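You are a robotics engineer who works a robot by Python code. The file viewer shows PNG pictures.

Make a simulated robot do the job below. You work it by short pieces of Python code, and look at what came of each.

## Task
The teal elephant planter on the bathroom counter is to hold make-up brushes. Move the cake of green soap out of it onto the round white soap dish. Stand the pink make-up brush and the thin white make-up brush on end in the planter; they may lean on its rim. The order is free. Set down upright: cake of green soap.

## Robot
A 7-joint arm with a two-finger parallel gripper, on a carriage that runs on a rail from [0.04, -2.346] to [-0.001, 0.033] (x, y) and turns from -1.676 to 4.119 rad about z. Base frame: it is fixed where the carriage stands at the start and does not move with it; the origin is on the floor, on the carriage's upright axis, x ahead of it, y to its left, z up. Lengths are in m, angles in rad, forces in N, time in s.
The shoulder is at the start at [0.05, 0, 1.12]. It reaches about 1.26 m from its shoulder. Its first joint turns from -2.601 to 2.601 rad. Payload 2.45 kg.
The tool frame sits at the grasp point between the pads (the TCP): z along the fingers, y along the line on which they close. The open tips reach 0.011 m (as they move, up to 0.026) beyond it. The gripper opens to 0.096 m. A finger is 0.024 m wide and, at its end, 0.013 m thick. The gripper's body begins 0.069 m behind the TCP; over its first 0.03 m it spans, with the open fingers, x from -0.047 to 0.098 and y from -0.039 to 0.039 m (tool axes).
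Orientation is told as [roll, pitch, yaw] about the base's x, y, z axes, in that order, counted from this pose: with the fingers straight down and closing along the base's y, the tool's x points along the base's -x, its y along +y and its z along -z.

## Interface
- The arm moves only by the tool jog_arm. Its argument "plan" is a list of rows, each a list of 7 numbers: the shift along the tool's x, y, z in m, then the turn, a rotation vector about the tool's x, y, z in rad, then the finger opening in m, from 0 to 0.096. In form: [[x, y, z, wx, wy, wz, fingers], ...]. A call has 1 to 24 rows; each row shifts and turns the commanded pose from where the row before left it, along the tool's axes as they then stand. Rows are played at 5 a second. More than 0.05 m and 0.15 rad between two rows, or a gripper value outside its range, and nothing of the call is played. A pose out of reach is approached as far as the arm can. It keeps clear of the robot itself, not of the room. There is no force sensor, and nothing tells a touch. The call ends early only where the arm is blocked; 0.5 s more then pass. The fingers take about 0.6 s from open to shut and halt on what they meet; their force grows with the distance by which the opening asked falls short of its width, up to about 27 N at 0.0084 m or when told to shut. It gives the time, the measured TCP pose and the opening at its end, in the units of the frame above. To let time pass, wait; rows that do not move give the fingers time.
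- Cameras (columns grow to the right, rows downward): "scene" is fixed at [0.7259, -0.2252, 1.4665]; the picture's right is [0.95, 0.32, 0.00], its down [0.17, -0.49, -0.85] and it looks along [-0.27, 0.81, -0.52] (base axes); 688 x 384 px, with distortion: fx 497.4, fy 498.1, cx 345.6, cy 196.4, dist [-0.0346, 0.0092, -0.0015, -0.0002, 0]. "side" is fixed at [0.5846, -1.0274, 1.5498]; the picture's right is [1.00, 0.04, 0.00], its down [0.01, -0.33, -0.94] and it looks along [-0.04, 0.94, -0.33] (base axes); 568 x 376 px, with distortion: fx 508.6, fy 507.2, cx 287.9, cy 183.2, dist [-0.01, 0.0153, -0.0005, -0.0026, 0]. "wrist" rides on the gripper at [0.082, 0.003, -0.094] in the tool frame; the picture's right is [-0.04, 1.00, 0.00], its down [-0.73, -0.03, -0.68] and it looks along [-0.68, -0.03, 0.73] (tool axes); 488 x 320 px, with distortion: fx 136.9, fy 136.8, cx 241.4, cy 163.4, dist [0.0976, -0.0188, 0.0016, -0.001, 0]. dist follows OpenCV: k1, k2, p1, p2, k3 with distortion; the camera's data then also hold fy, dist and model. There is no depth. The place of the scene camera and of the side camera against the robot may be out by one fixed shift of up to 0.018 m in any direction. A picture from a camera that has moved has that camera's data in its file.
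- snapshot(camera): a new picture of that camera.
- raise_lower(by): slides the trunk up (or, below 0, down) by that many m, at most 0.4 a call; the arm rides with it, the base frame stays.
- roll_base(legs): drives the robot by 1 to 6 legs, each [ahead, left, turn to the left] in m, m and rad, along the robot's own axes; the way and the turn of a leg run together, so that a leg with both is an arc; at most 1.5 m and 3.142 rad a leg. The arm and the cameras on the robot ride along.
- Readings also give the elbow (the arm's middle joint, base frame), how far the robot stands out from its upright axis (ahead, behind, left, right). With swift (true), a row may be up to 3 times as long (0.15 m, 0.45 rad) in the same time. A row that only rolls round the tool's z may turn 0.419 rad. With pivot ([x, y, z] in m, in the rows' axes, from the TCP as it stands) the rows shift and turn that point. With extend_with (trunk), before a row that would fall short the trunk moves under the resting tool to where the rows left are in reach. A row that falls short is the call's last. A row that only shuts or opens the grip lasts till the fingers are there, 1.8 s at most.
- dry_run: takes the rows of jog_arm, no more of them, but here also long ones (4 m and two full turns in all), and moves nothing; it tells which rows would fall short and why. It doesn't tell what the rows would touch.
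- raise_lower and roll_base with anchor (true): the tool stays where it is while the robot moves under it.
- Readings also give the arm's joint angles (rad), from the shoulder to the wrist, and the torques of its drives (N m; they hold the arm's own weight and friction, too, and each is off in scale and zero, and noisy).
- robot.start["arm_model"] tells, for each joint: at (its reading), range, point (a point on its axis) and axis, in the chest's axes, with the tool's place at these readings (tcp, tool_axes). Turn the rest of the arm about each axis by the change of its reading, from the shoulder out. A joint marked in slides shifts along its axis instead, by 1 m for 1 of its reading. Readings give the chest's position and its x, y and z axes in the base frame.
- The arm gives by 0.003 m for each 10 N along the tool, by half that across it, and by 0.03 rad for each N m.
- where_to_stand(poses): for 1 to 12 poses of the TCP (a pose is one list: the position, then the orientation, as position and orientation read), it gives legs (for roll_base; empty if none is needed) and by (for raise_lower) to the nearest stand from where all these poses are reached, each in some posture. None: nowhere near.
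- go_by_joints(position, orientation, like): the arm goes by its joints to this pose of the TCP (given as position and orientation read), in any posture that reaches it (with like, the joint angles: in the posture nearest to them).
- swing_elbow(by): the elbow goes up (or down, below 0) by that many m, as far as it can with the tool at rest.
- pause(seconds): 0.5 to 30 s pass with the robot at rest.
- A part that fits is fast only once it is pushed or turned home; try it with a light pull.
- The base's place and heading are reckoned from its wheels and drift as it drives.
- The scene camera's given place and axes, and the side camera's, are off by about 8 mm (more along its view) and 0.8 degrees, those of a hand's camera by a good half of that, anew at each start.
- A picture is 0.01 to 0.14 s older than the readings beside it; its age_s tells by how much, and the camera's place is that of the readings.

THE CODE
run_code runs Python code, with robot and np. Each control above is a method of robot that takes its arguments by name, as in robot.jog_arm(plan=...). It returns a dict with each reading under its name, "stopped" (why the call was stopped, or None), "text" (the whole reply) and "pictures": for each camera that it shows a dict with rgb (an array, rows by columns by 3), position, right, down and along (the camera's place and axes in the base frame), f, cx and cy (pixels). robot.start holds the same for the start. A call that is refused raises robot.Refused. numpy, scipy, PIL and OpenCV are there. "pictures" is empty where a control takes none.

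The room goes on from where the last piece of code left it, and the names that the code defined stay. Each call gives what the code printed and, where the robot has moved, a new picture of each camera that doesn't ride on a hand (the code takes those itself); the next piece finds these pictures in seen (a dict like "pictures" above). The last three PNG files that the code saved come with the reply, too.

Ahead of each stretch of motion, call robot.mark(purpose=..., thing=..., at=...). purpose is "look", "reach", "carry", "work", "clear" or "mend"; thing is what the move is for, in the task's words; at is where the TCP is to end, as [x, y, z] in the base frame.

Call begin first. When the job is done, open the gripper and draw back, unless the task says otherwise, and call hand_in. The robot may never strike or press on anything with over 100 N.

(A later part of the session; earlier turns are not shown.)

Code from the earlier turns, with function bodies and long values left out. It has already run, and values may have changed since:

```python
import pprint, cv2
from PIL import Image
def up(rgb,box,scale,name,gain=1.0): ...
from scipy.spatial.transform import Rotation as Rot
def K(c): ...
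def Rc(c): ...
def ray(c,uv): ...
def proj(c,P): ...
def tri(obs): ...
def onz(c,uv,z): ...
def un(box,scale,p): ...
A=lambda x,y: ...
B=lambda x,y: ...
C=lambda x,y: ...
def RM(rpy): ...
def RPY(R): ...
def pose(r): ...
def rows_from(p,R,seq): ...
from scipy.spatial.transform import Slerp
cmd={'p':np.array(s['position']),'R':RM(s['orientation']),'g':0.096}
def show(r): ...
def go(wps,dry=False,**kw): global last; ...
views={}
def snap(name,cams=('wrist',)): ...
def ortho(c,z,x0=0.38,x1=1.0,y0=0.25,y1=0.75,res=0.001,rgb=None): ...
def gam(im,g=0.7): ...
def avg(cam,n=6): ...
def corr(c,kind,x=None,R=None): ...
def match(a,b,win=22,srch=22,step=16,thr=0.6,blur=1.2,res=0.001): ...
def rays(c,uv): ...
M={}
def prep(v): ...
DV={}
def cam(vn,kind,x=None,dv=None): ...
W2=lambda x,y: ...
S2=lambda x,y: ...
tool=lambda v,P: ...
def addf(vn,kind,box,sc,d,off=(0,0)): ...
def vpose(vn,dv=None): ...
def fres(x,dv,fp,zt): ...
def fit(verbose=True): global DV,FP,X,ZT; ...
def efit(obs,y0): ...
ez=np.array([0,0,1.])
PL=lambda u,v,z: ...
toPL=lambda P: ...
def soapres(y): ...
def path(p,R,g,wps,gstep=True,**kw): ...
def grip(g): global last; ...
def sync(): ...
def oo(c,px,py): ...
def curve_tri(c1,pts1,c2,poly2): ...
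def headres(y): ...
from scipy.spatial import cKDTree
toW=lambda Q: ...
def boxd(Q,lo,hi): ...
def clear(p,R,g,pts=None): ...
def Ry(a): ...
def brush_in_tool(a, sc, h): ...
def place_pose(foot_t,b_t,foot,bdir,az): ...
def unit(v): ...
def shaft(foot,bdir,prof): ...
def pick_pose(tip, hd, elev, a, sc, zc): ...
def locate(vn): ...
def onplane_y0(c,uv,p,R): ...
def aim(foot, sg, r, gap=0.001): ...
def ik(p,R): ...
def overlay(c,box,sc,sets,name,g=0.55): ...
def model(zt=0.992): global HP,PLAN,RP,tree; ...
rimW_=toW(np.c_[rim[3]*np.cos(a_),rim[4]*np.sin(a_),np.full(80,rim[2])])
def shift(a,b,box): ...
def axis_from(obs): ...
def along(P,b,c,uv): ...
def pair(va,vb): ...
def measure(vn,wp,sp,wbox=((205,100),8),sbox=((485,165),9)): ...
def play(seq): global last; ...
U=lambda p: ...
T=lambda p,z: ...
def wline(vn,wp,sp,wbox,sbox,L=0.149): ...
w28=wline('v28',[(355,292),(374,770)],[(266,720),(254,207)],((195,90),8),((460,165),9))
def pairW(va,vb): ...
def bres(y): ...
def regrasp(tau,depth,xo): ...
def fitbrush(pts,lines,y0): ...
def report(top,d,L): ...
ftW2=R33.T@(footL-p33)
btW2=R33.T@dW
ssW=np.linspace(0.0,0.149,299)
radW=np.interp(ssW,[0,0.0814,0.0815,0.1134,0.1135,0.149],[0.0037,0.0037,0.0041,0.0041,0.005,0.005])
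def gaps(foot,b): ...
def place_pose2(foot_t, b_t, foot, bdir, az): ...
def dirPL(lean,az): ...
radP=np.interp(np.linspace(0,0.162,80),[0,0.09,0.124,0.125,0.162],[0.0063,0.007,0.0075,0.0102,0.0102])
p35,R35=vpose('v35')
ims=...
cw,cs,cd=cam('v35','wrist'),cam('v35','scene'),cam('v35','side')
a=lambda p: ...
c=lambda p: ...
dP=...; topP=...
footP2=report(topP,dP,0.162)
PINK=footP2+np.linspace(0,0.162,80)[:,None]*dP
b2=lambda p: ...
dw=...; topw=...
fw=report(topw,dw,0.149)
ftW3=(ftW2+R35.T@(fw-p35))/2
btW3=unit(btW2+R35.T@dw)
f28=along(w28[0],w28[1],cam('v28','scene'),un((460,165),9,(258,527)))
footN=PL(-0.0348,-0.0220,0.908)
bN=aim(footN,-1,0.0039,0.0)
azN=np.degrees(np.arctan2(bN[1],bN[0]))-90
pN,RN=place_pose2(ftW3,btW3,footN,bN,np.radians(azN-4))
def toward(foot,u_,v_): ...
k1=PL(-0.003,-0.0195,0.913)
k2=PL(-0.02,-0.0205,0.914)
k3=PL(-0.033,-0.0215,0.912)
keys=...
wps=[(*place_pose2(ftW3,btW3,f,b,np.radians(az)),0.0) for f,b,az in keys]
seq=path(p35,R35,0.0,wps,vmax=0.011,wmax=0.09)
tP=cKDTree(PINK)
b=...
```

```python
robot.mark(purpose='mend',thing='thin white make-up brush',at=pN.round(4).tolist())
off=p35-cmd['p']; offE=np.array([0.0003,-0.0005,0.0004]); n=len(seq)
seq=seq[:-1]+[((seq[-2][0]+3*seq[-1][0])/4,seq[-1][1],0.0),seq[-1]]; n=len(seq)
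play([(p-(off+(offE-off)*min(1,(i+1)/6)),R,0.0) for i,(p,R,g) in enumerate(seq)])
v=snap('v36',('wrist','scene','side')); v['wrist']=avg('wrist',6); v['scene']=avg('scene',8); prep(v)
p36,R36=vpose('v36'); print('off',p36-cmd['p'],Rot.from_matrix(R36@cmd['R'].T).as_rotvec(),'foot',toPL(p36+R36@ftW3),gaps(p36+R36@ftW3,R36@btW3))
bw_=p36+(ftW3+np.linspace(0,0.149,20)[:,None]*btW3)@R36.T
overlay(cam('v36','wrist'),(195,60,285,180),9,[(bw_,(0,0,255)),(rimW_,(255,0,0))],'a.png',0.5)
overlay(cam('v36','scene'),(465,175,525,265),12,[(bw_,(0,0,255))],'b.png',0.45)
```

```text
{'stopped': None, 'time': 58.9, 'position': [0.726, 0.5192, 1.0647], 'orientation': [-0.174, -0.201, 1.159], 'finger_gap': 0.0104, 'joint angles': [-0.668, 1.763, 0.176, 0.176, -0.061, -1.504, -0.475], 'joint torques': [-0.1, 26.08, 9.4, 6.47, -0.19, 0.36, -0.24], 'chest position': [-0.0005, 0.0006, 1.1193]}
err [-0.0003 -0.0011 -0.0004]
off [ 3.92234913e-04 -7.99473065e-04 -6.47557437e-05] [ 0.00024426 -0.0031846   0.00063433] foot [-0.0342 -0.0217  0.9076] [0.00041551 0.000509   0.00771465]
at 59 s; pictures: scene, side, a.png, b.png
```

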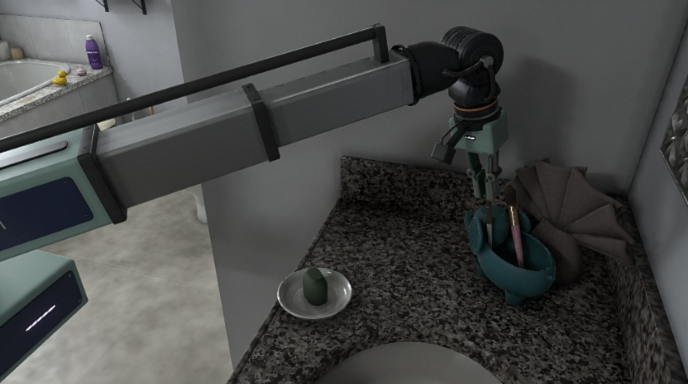

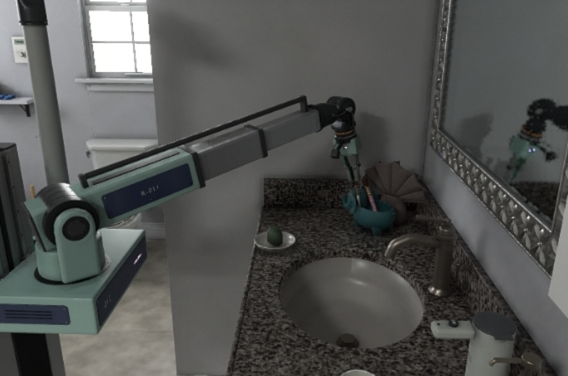

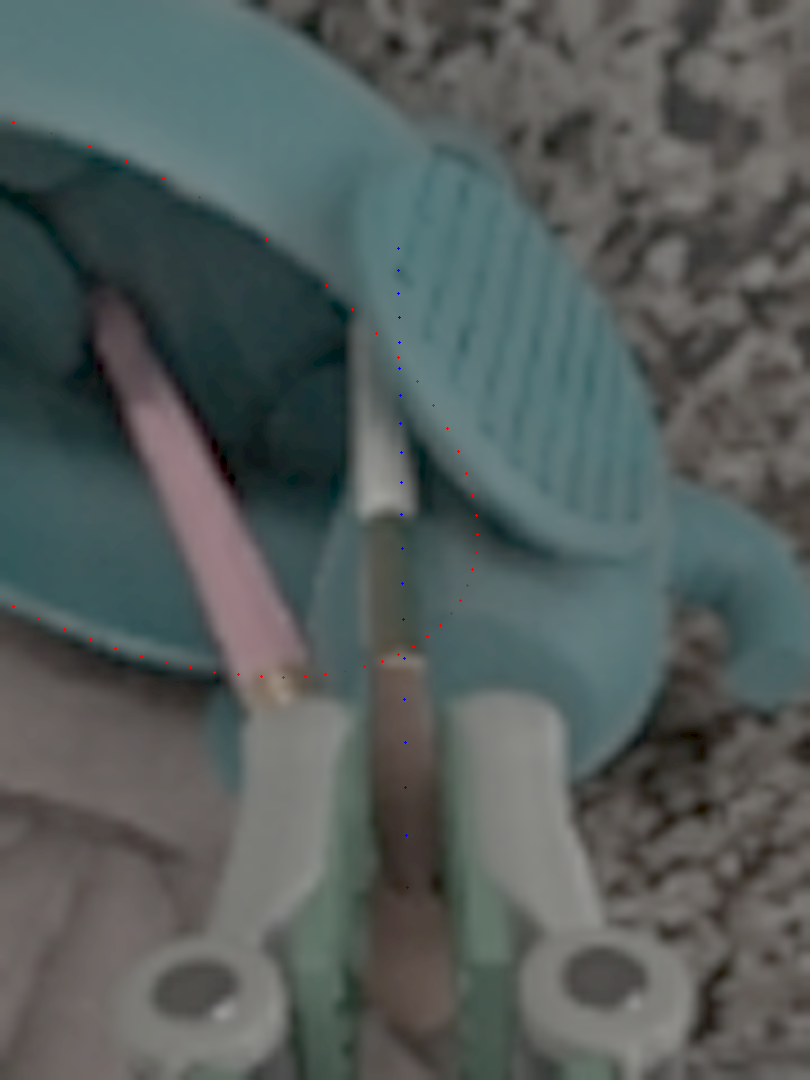

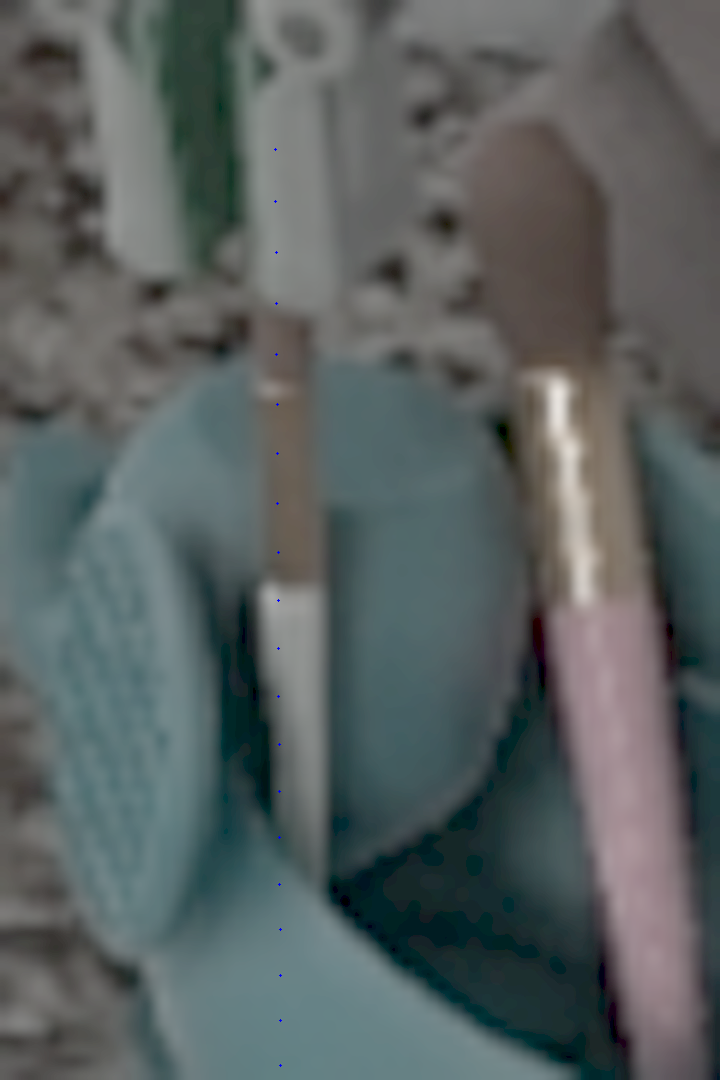

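```python
cw,cs=cam('v36','wrist'),cam('v36','scene')
a=lambda p:(cw,un((195,60),9,p)); b=lambda p:(cs,un((465,175),12,p))
topw,dw=fitbrush([(0.0355,a((398,657)),1),(0.0355,b((285,386)),1),(0.0676,b((293,584)),1),(0.0676,a((388,516)),1)],[(a((405,800)),0.5),(a((380,420)),0.7),(b((303,800)),0.5),(b((283,335)),0.7)],np.r_[p36+R36@(ftW3+0.149*btW3),0.2,2.8])
fw=report(topw,dw,0.149); print(gaps(fw,dw),'in tool',R36.T@(fw-p36),R36.T@(topw-p36),ftW3)
print('pink foot',[toPL(onz(*a((103,292)),z)) for z in (0.902,0.906)])
up(views['v36']['wrist']['rgb'],(185,65,255,130),14,'a.png',0.35)
```

```text
[-0.3  1.  -0.4  0.6 -0.1  0.9 -0.2  0.5 -0.2 -0.   0.1  0.7]
top [-0.0569 -0.0345  1.0529] foot [-0.0296 -0.0185  0.9074] lean 12.3 dir -150.0
   head 0.0053 at s 0.056
   rim 0.007 at s 0.057
   ear 0.0128 at s 0.09
[0.00163439 0.00334239 0.00872098] in tool [ 0.02228712 -0.00609327  0.15982865] [-3.13279201e-03  9.04143859e-05  1.31433019e-02] [ 0.02332112 -0.00072599  0.15838785]
pink foot [array([0.0175, 0.0144, 0.902 ]), array([0.0166, 0.0117, 0.906 ])]
at 59 s; pictures: a.png
```

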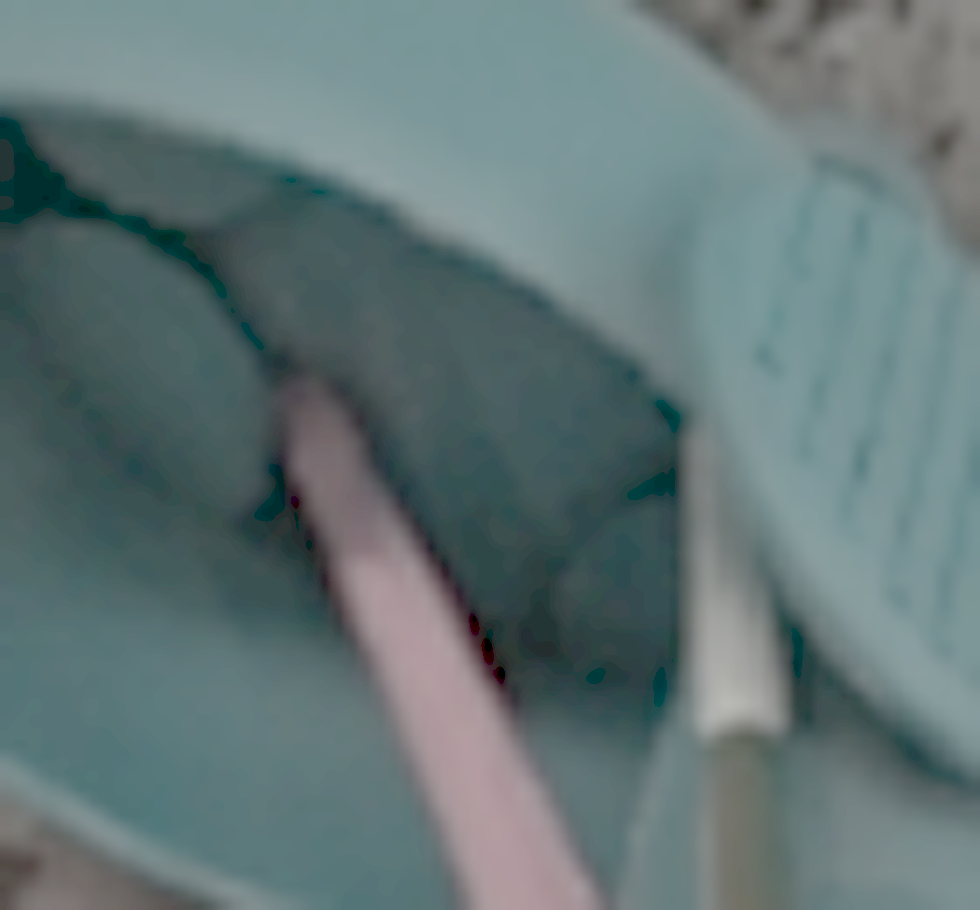

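```python
ftW4=R36.T@(fw-p36); btW4=R36.T@dw
footN=PL(-0.0345,-0.0218,0.9105); bN=unit(PL(-0.0425,-0.0258,0.962)-footN); print(gaps(footN,bN),np.degrees(np.arccos(bN[2])))
rot=Rot.align_vectors([bN],[dw])[0].as_matrix(); RN=rot@R36; pN=footN-RN@ftW4
off=p36-cmd['p']; dRo=R36@cmd['R'].T
sl=Slerp([0,1],Rot.from_matrix([R36,RN])); seq=[]
for t,dz in ((0.0,0.002),(0.2,0.003),(0.55,0.003),(0.85,0.003),(1,0.003)):
    R=sl(t).as_matrix(); f=fw+(footN-0.003*ez-fw)*t+dz*ez; seq.append((f-R@ftW4-off,dRo.T@R,0.0))
play(seq)
v=snap('v37',('wrist','scene')); v['wrist']=avg('wrist',6); v['scene']=avg('scene',8); prep(v)
p37,R37=vpose('v37'); print('foot',toPL(p37+R37@ftW4),gaps(p37+R37@ftW4,R37@btW4))
bw_=p37+(ftW4+np.linspace(0,0.149,20)[:,None]*btW4)@R37.T
overlay(cam('v37','wrist'),(195,60,285,180),9,[(bw_,(0,0,255)),(rimW_,(255,0,0))],'a.png',0.5)
overlay(cam('v37','scene'),(465,175,525,265),12,[(bw_,(0,0,255))],'b.png',0.45)
```

```text
[0.0005462  0.00081788 0.00798359] 9.852578094830795
{'stopped': None, 'time': 60.3, 'position': [0.7269, 0.521, 1.0691], 'orientation': [-0.132, -0.185, 1.149], 'finger_gap': 0.01, 'joint angles': [-0.661, 1.766, 0.182, 0.182, -0.03, -1.543, -0.476], 'joint torques': [-0.83, 27.95, 9.62, 6.79, -0.03, 0.36, -0.35], 'chest position': [-0.0003, 0.0007, 1.1192]}
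err [-0.0007 -0.0004 -0.0005]
foot [-0.0358 -0.022   0.9101] [-0.00012629 -0.00016882  0.00726333]
at 60 s; pictures: scene, side, a.png, b.png
```

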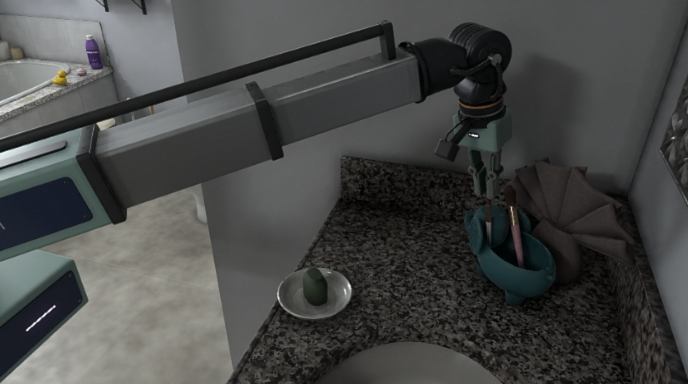

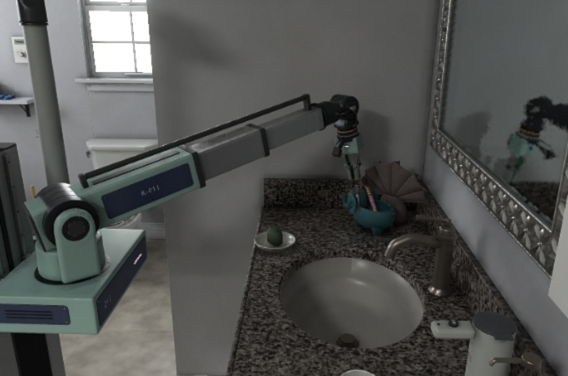

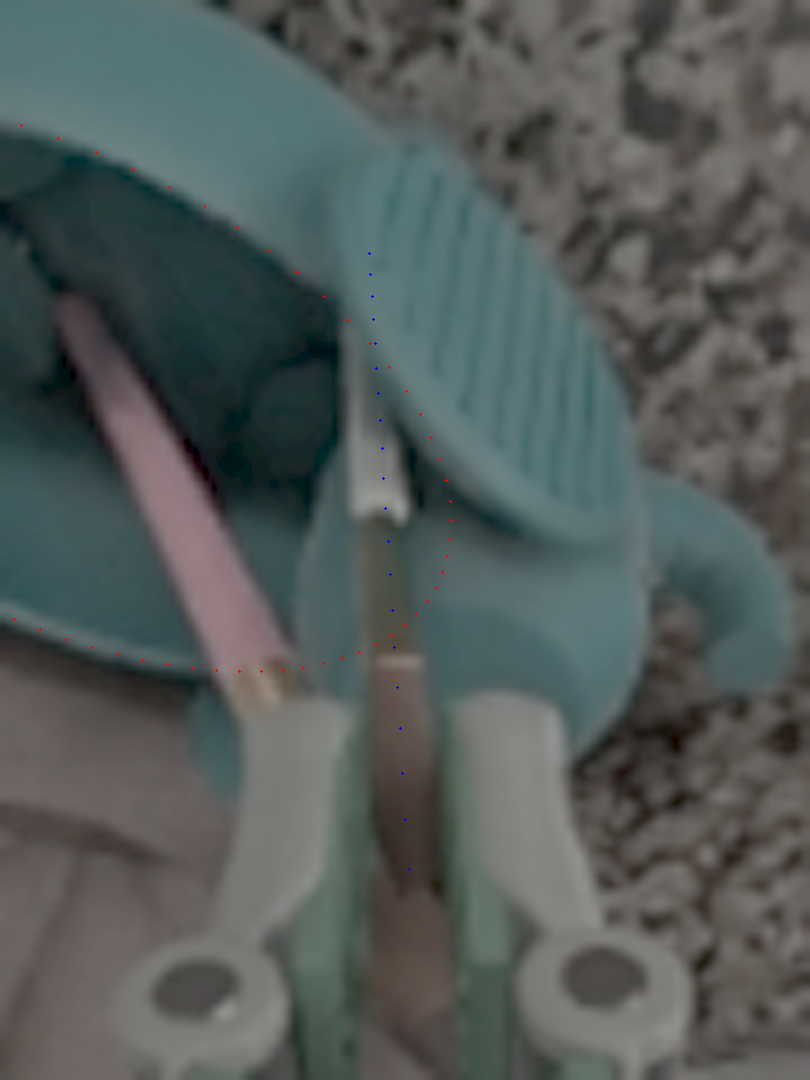

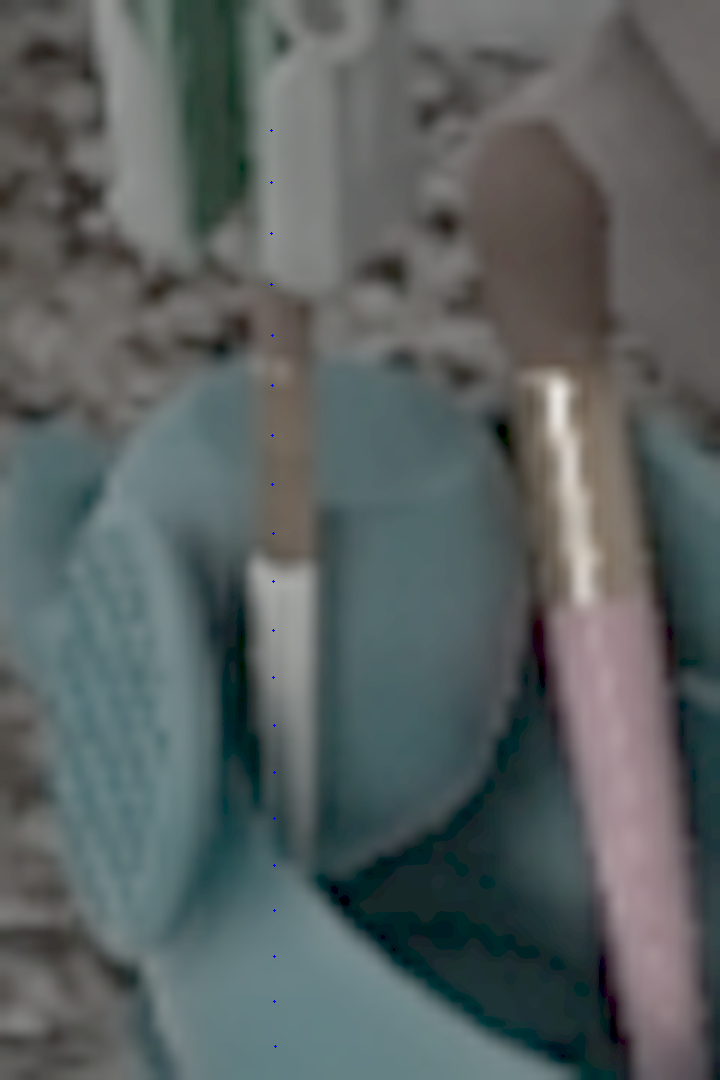

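```python
cw,cs=cam('v37','wrist'),cam('v37','scene')
a=lambda p:(cw,un((195,60),9,p)); b=lambda p:(cs,un((465,175),12,p))
topw,dw=fitbrush([(0.0355,a((397,661)),1),(0.0355,b((283,368)),1),(0.0676,b((284,561)),1),(0.0676,a((381,517)),1)],[(a((405,800)),0.5),(a((372,420)),0.7),(b((290,800)),0.5),(b((283,315)),0.7)],np.r_[topw,0.2,2.8])
fw=report(topw,dw,0.149); print(gaps(fw,dw),'in tool',R37.T@(fw-p37),R37.T@(topw-p37),ftW4)
# wrist pose against the counter texture, to cut the reading noise
for vn in ('v36','v37'):
    m=match(('v0','scene'),(vn,'wrist'),win=14,srch=6,step=10,thr=0.7,blur=1.0); print(len(m),np.median([x[5:] for x in m],0)); M[('v0','scene'),(vn,'wrist')]=m; locate(vn)
cw=cam('v37','wrist'); topw,dw=fitbrush([(0.0355,a((397,661)),1),(0.0355,b((283,368)),1),(0.0676,b((284,561)),1),(0.0676,a((381,517)),1)],[(a((405,800)),0.5),(a((372,420)),0.7),(b((290,800)),0.5),(b((283,315)),0.7)],np.r_[topw,0.2,2.8])
fw=report(topw,dw,0.149)
cw,cs=cam('v36','wrist'),cam('v36','scene')
t6,d6=fitbrush([(0.0355,a((398,657)),1),(0.0355,b((285,386)),1),(0.0676,b((293,584)),1),(0.0676,a((388,516)),1)],[(a((405,800)),0.5),(a((380,420)),0.7),(b((303,800)),0.5),(b((283,335)),0.7)],np.r_[topw,0.2,2.8]); report(t6,d6,0.149)
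print('planter shift',shift(views['v35']['scene'],views['v37']['scene'],(525,268,562,308)),shift(views['v6']['scene'],views['v37']['scene'],(525,268,562,308)),shift(views['v6']['scene'],views['v37']['scene'],(458,235,485,275)))
```

```text
[-0.4  0.5 -0.3  0.1  0.   0.9 -0.1  0.6 -0.  -0.1  0.2  0.5]
top [-0.0589 -0.0322  1.0551] foot [-0.0341 -0.0194  0.9087] lean 10.8 dir -153.0
   head 0.0027 at s 0.055
   rim 0.0055 at s 0.055
   ear 0.013 at s 0.089
[-0.0010504   0.00177499  0.00889616] in tool [ 0.02091969 -0.00840541  0.16184415] [-0.00422431  0.00025269  0.01523645] [ 0.02228712 -0.00609327  0.15982865]
440 [ 0.12096906 -0.7628894 ]
located [-0.0006 -0.0002  0.0008  0.0029 -0.0022 -0.0009] 0.06077923452927081
452 [-0.5602648  0.1622057]
located [ 0.0001 -0.0008  0.      0.0031 -0.0023 -0.0009] 0.06150437926605434
[-0.4  0.5 -0.3  0.1  0.   0.9 -0.1  0.5 -0.1 -0.1  0.2  0.6]
top [-0.0582 -0.033   1.0557] foot [-0.0334 -0.0201  0.9093] lean 10.8 dir -152.0
   head 0.0036 at s 0.054
   rim 0.0055 at s 0.055
   ear 0.0127 at s 0.088
[-0.3  0.9 -0.4  0.5 -0.1  0.8 -0.2  0.4 -0.1 -0.   0.1  0.6]
top [-0.0574 -0.034   1.0528] foot [-0.0299 -0.0183  0.9072] lean 12.3 dir -150.0
   head 0.0049 at s 0.056
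   rim 0.0071 at s 0.057
   ear 0.013 at s 0.09
planter shift [-0.03  0.01] [ 0.31 -0.13] [0.15 0.03]
at 60 s; pictures: none, as the robot has not moved
```

```python
p37,R37=vpose('v37'); ftW5=R37.T@(fw-p37); btW5=R37.T@dw
p0=cmd['p'].copy(); R_=cmd['R'].copy()
play([(p0-0.001*ez,R_,0.0),(p0-0.002*ez,R_,0.0)])
v=snap('v38',('wrist','scene')); v['wrist']=avg('wrist',6); v['scene']=avg('scene',8); prep(v)
m=match(('v0','scene'),('v38','wrist'),win=14,srch=6,step=10,thr=0.7,blur=1.0); M[('v0','scene'),('v38','wrist')]=m; p38,R38=locate('v38')
print('moved',p38-p37,'foot if rigid',toPL(p38+R38@ftW5))
def pairN(*vs):
    ims=[cv2.resize(views[k]['wrist']['rgb'][85:165,222:255],None,fx=12,fy=12,interpolation=cv2.INTER_CUBIC) for k in vs]
    Image.fromarray(gam(np.hstack(ims),0.5)).save('a.png')
    ims=[cv2.resize(views[k]['scene']['rgb'][175:255,473:506],None,fx=12,fy=12,interpolation=cv2.INTER_CUBIC) for k in vs]
    Image.fromarray(gam(np.hstack(ims),0.45)).save('b.png')
pairN('v36','v37','v38')
```

```text
{'stopped': None, 'time': 61.0, 'position': [0.7286, 0.5206, 1.0663], 'orientation': [-0.132, -0.183, 1.149], 'finger_gap': 0.01, 'joint angles': [-0.661, 1.765, 0.182, 0.182, -0.03, -1.541, -0.476], 'joint torques': [0.56, 27.06, 10.05, 5.8, 0.06, 0.52, -0.4], 'chest position': [-0.0002, 0.0007, 1.1192]}
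err [ 0.001  -0.0008 -0.0013]
located [-0.0012 -0.0004  0.0005  0.0031 -0.0013 -0.0004] 0.053617492621206964
moved [ 0.00079265  0.00048461 -0.00212676] foot if rigid [-0.0331 -0.0195  0.9072]
at 61 s; pictures: scene, side, a.png, b.png
```

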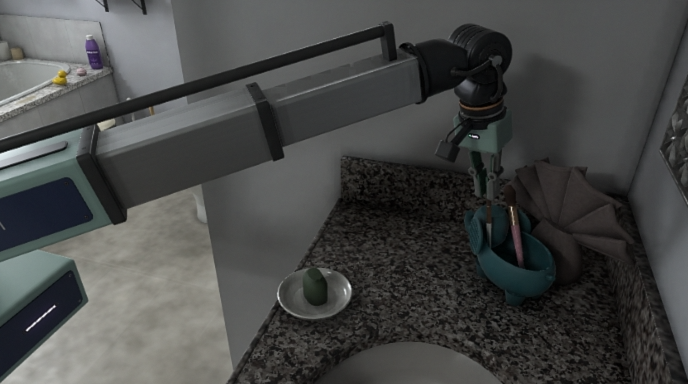

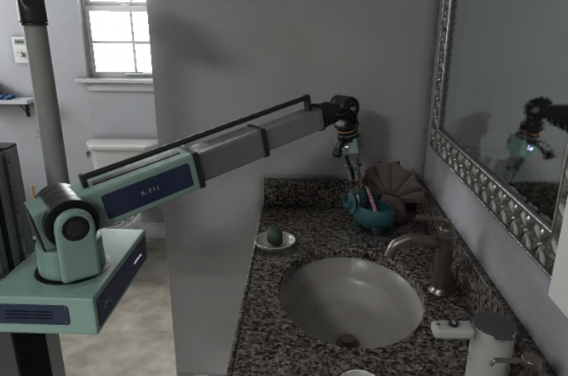

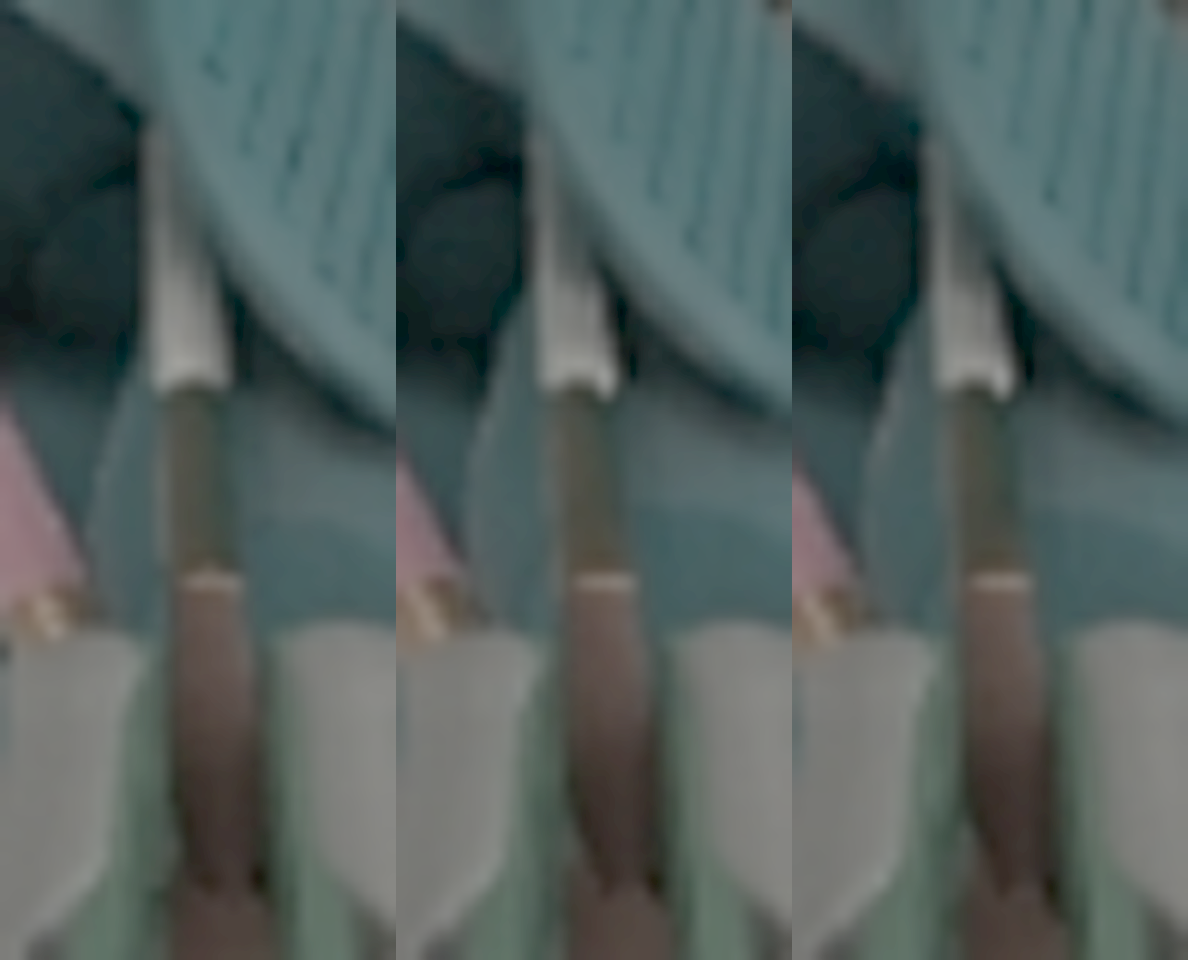

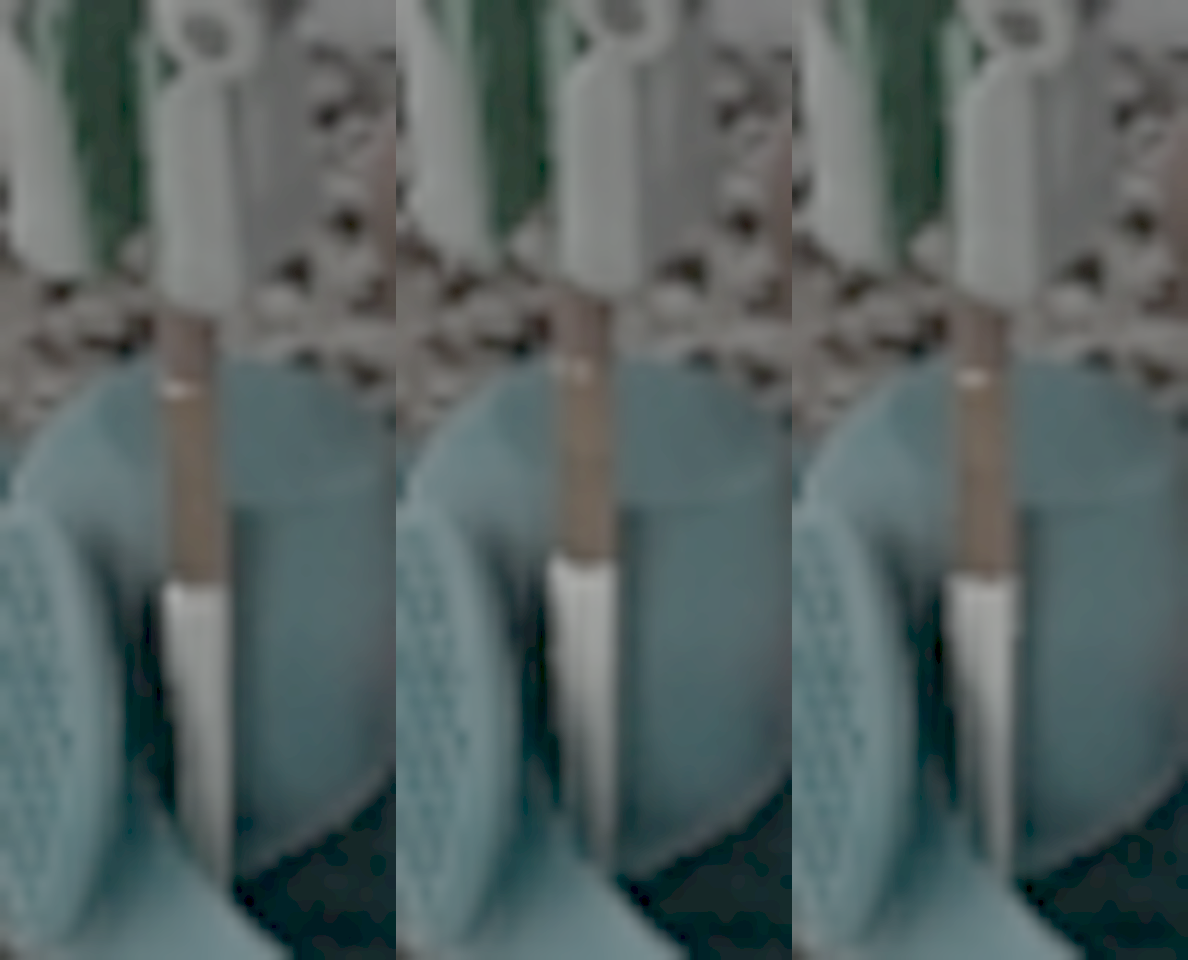

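```python
robot.mark(purpose='clear',thing='thin white make-up brush',at=(cmd['p']+0.03*ez).round(4).tolist())
grip(0.0137)
v=snap('v39',('wrist','scene')); v['wrist']=avg('wrist',6); v['scene']=avg('scene',8); prep(v)
pairN('v38','v39')
```

```text
{'stopped': None, 'time': 61.8, 'position': [0.7286, 0.5205, 1.0662], 'orientation': [-0.132, -0.185, 1.149], 'finger_gap': 0.014, 'joint angles': [-0.661, 1.765, 0.182, 0.182, -0.03, -1.541, -0.476], 'joint torques': [-0.81, 28.04, 9.58, 7.04, 0.07, 0.4, -0.31], 'chest position': [-0.0003, 0.0007, 1.1192]}
at 62 s; pictures: scene, side, a.png, b.png
```

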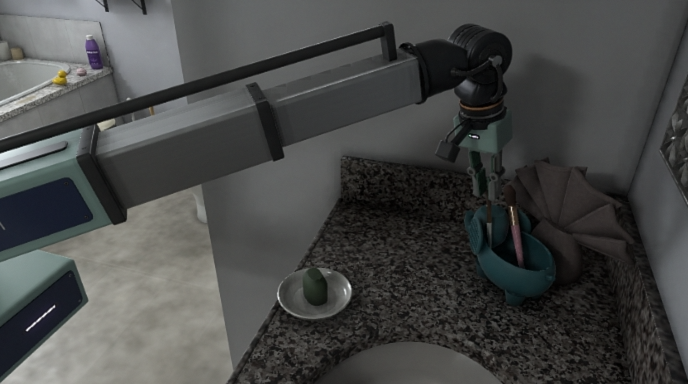

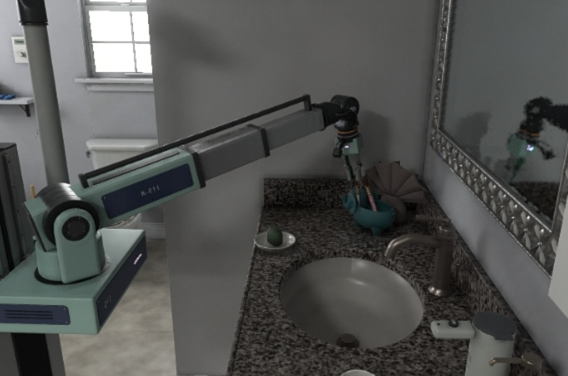

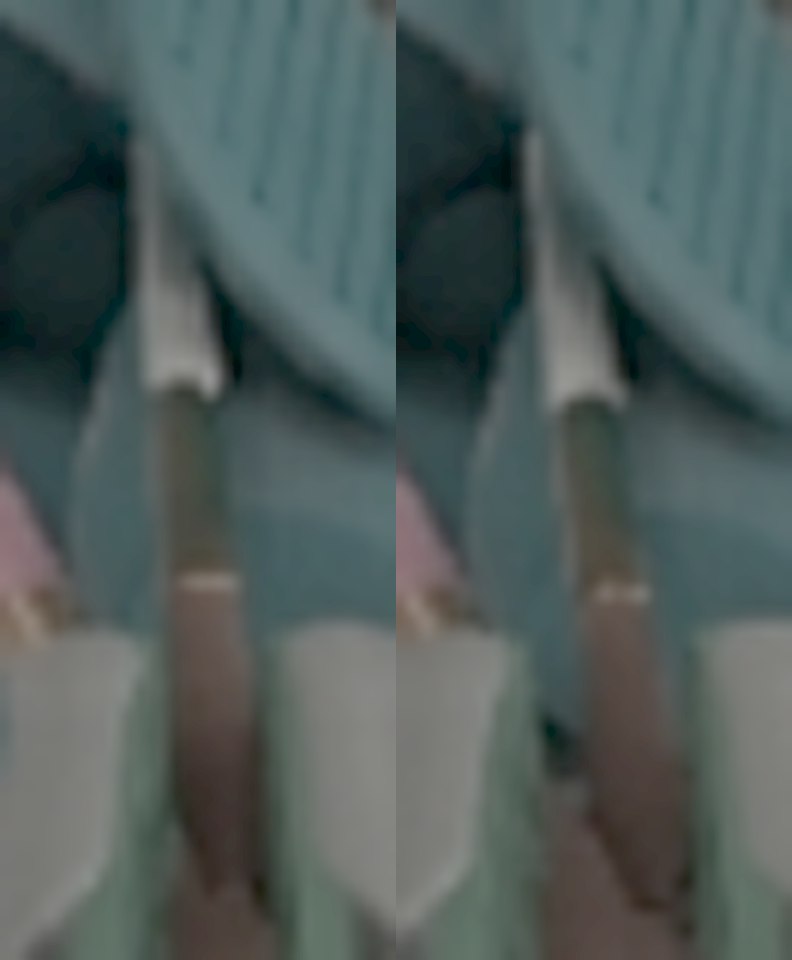

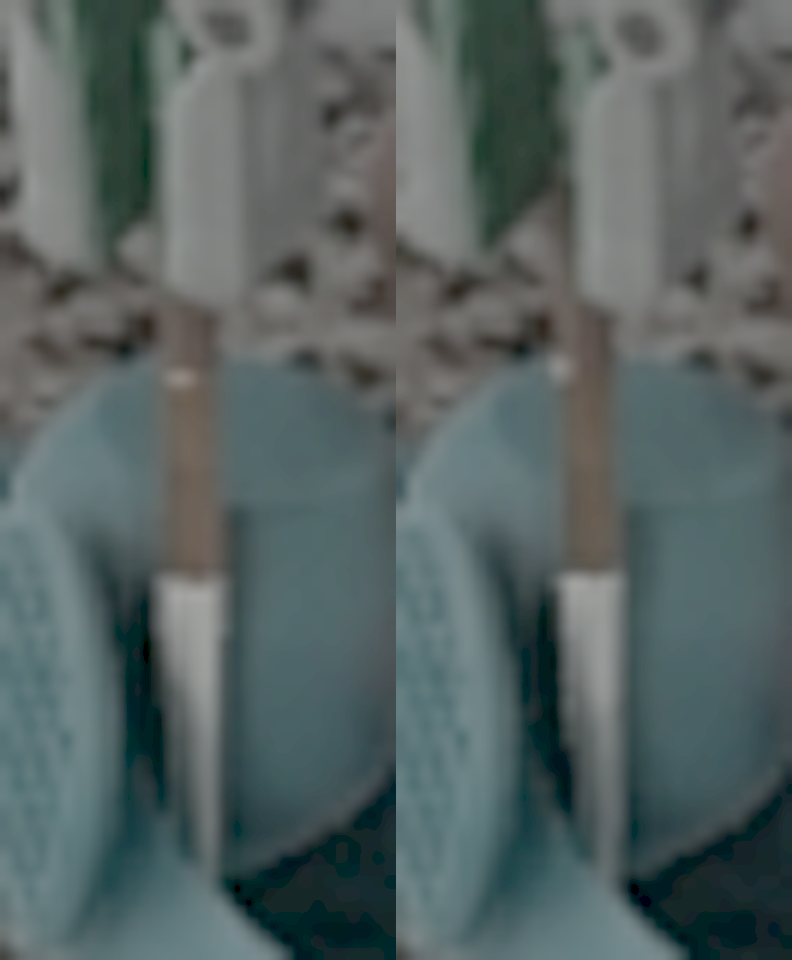

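```python
p0=cmd['p'].copy(); R_=cmd['R'].copy(); yh=unit(R_[:,1]*[1,1,0])
play([(p0+t*yh,R_,0.0137) for t in (0.0005,0.001,0.0015,0.002,0.002)])
v=snap('v40',('wrist','scene')); v['wrist']=avg('wrist',6); v['scene']=avg('scene',8); prep(v)
m=match(('v0','scene'),('v40','wrist'),win=14,srch=6,step=10,thr=0.7,blur=1.0); M[('v0','scene'),('v40','wrist')]=m; p40,R40=locate('v40'); print('moved',R38.T@(p40-p38))
pairN('v38','v39','v40')
```

```text
{'stopped': None, 'time': 63.0, 'position': [0.7251, 0.5218, 1.066], 'orientation': [-0.132, -0.185, 1.149], 'finger_gap': 0.014, 'joint angles': [-0.665, 1.765, 0.18, 0.18, -0.031, -1.541, -0.473], 'joint torques': [-1.01, 28.59, 9.78, 6.09, -0.03, 0.44, -0.31], 'chest position': [-0.0003, 0.0007, 1.1192]}
err [-0.0007 -0.0005 -0.0016]
located [-0.0001 -0.0003  0.0009  0.0017 -0.002  -0.0004] 0.05780923658628012
moved [ 0.00041229  0.00305656 -0.0003789 ]
at 63 s; pictures: scene, side, a.png, b.png
```

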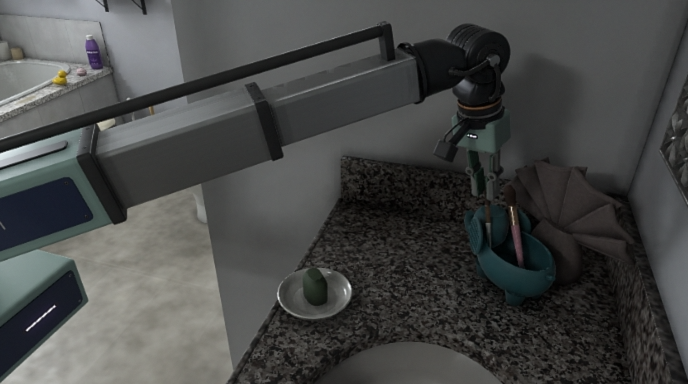

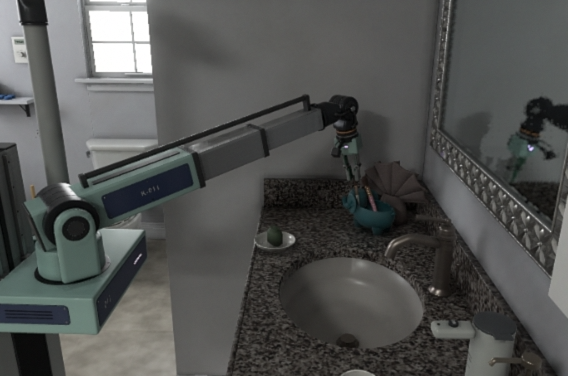

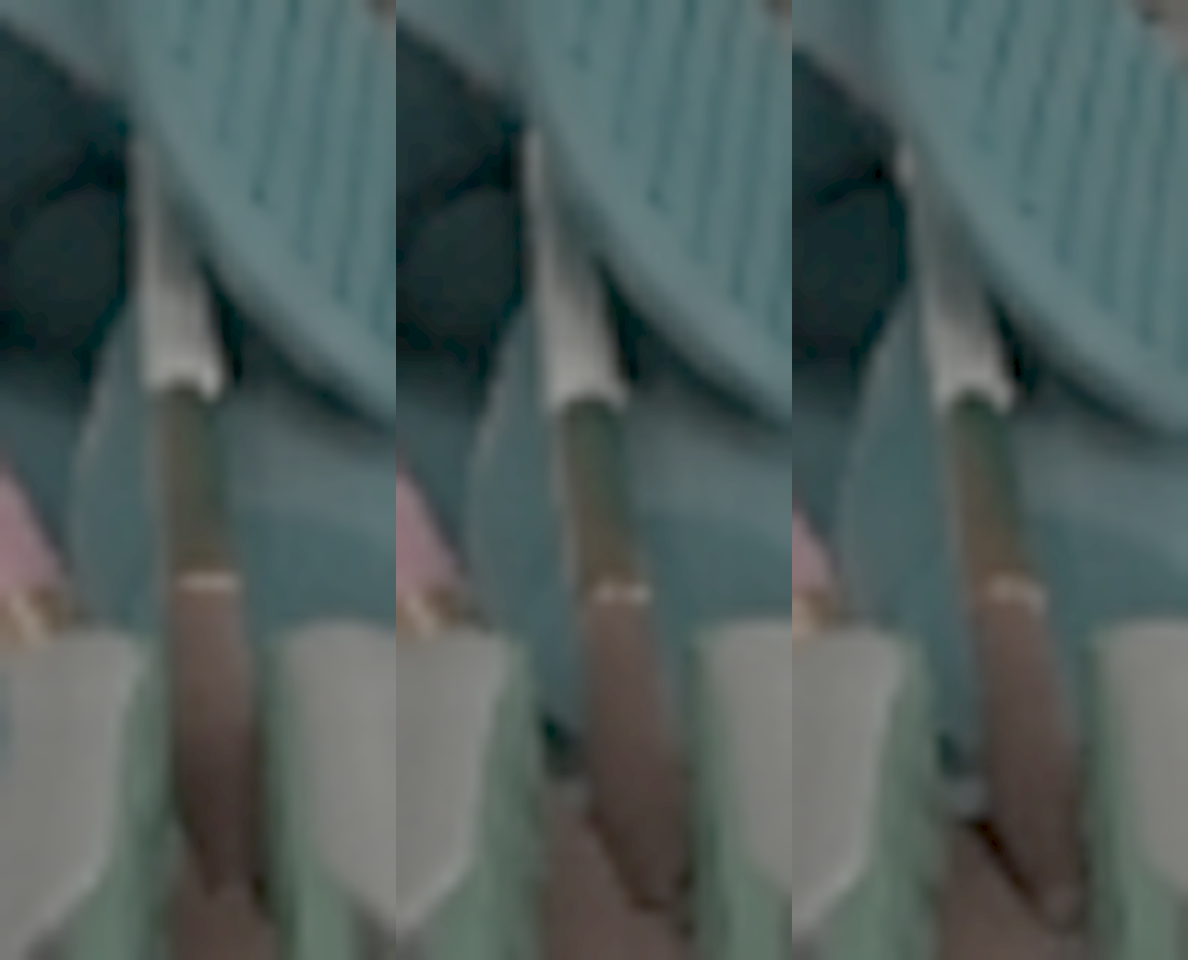

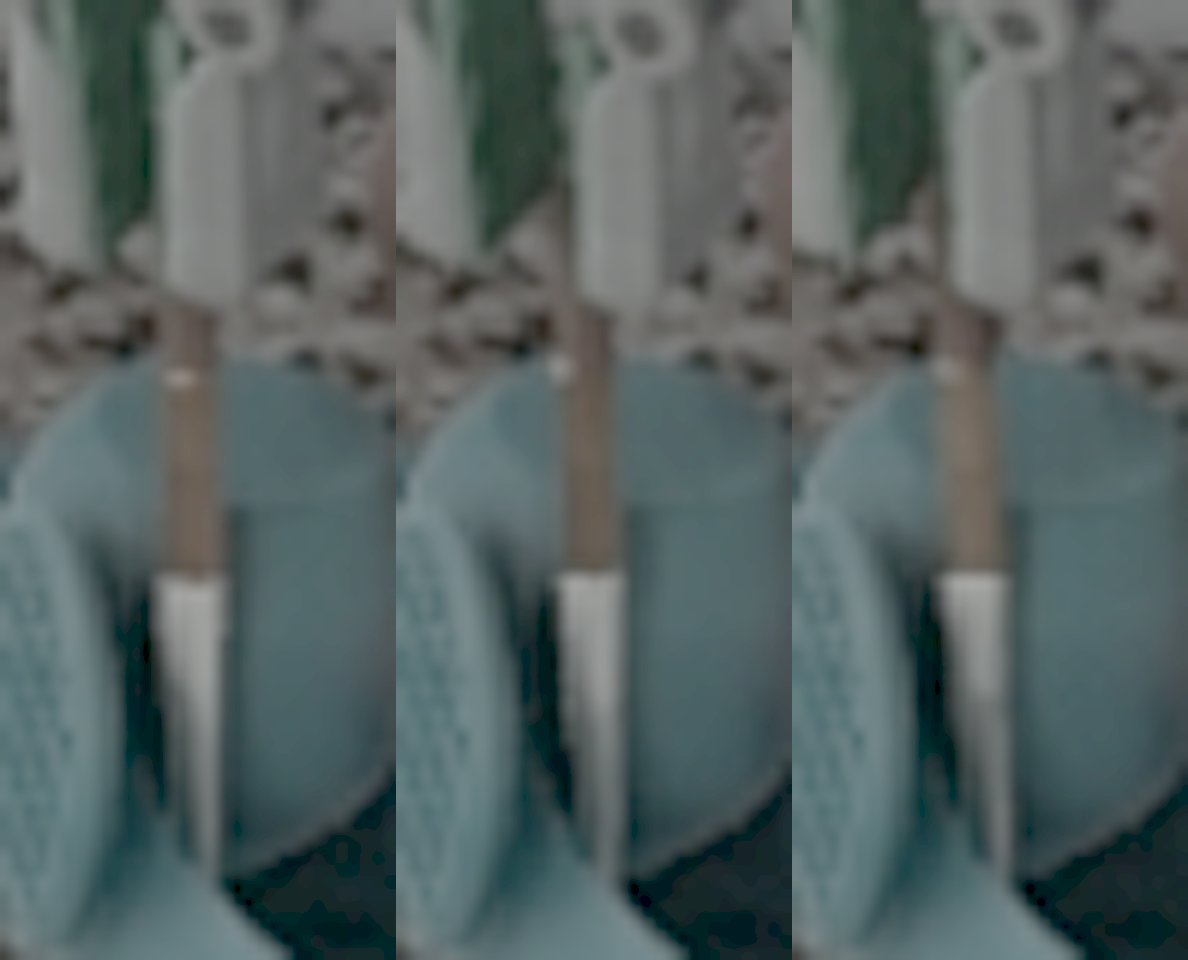

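```python
DV['v39']=DV['v38']+np.r_[views['v38']['p']-views['v39']['p'],Rot.from_matrix(views['v38']['R']@views['v39']['R'].T).as_rotvec()]
def fitW(vn,wp,sp,k):
    cw,cs=cam(vn,'wrist'),cam(vn,'scene')
    a=lambda p:(cw,un((222,85),12,(p[0]-396*k,p[1]))); b=lambda p:(cs,un((473,175),12,(p[0]-396*k,p[1])))
    t,d=fitbrush([(0.0355,a(wp[0]),1),(0.0355,b(sp[0]),1),(0.0676,b(sp[1]),1),(0.0676,a(wp[1]),1)],[(a(wp[2]),0.5),(a(wp[3]),0.7),(b(sp[2]),0.5)],np.r_[topw,0.2,2.8]); f=report(t,d,0.149)
    print('   at rim',toPL(f+d*(0.962-f[2])/d[2])); return f,d
w38=fitW('v38',[(209,581),(183,392),(224,800),(168,250)],[(191,378),(192,577),(199,780)],0)
w39=fitW('v39',[(620,593),(588,403),(643,800),(567,250)],[(586,374),(591,573),(598,780)],1)
w40=fitW('v40',[(1013,594),(974,403),(1036,800),(950,250)],[(966,372),(974,575),(987,780)],2)
```

```text
[-0.6  0.4 -0.7  0.3 -0.1  0.4 -0.   0.4  0.1 -0.   0.1]
top [-0.0581 -0.0334  1.0538] foot [-0.0327 -0.0183  0.9077] lean 11.4 dir -149.0
   head 0.0032 at s 0.057
   rim 0.0062 at s 0.056
   ear 0.013 at s 0.09
   at rim [-0.0422 -0.0239  0.962 ]
[-0.4  0.4 -0.7  0.2 -0.3  0.5  0.   0.4  0.  -0.1  0. ]
top [-0.0612 -0.0314  1.0526] foot [-0.0324 -0.0172  0.9071] lean 12.4 dir -154.0
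   head 0.0014 at s 0.06
   rim 0.0065 at s 0.057
   ear 0.0138 at s 0.091
   at rim [-0.0432 -0.0226  0.962 ]
[-0.7  0.3 -0.5  0.3 -0.1  0.3  0.   0.5  0.1 -0.1  0.2]
top [-0.0639 -0.032   1.0515] foot [-0.033  -0.0172  0.9065] lean 13.3 dir -154.0
   head 0.0006 at s 0.062
   rim 0.0052 at s 0.058
   ear 0.0126 at s 0.092
   at rim [-0.0448 -0.0229  0.962 ]
at 63 s; pictures: none, as the robot has not moved
```

```python
p0=cmd['p'].copy(); dirE=unit(yh+0.25*unit(R_[:,0]*[1,1,0]))
play([(p0+t*dirE,R_,0.0137) for t in (0.0007,0.0014,0.0021,0.0028,0.0035,0.0042,0.0042)])
v=snap('v41',('wrist','scene')); v['wrist']=avg('wrist',6); v['scene']=avg('scene',8); prep(v)
m=match(('v0','scene'),('v41','wrist'),win=14,srch=6,step=10,thr=0.7,blur=1.0); M[('v0','scene'),('v41','wrist')]=m; p41,R41=locate('v41'); print('moved',R40.T@(p41-p40))
pairN('v39','v40','v41')
```

```text
{'stopped': None, 'time': 64.4, 'position': [0.7213, 0.5218, 1.068], 'orientation': [-0.132, -0.185, 1.149], 'finger_gap': 0.014, 'joint angles': [-0.668, 1.765, 0.18, 0.18, -0.031, -1.543, -0.469], 'joint torques': [-0.2, 26.44, 9.33, 6.1, 0.03, 0.42, -0.36], 'chest position': [-0.0003, 0.0007, 1.1192]}
err [-0.0004 -0.0013  0.0004]
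located [-0.0011  0.0002 -0.0001  0.0015 -0.0022 -0.001 ] 0.06018762198143435
moved [ 0.00139702  0.00407383 -0.00106815]
at 64 s; pictures: scene, side, a.png, b.png
```

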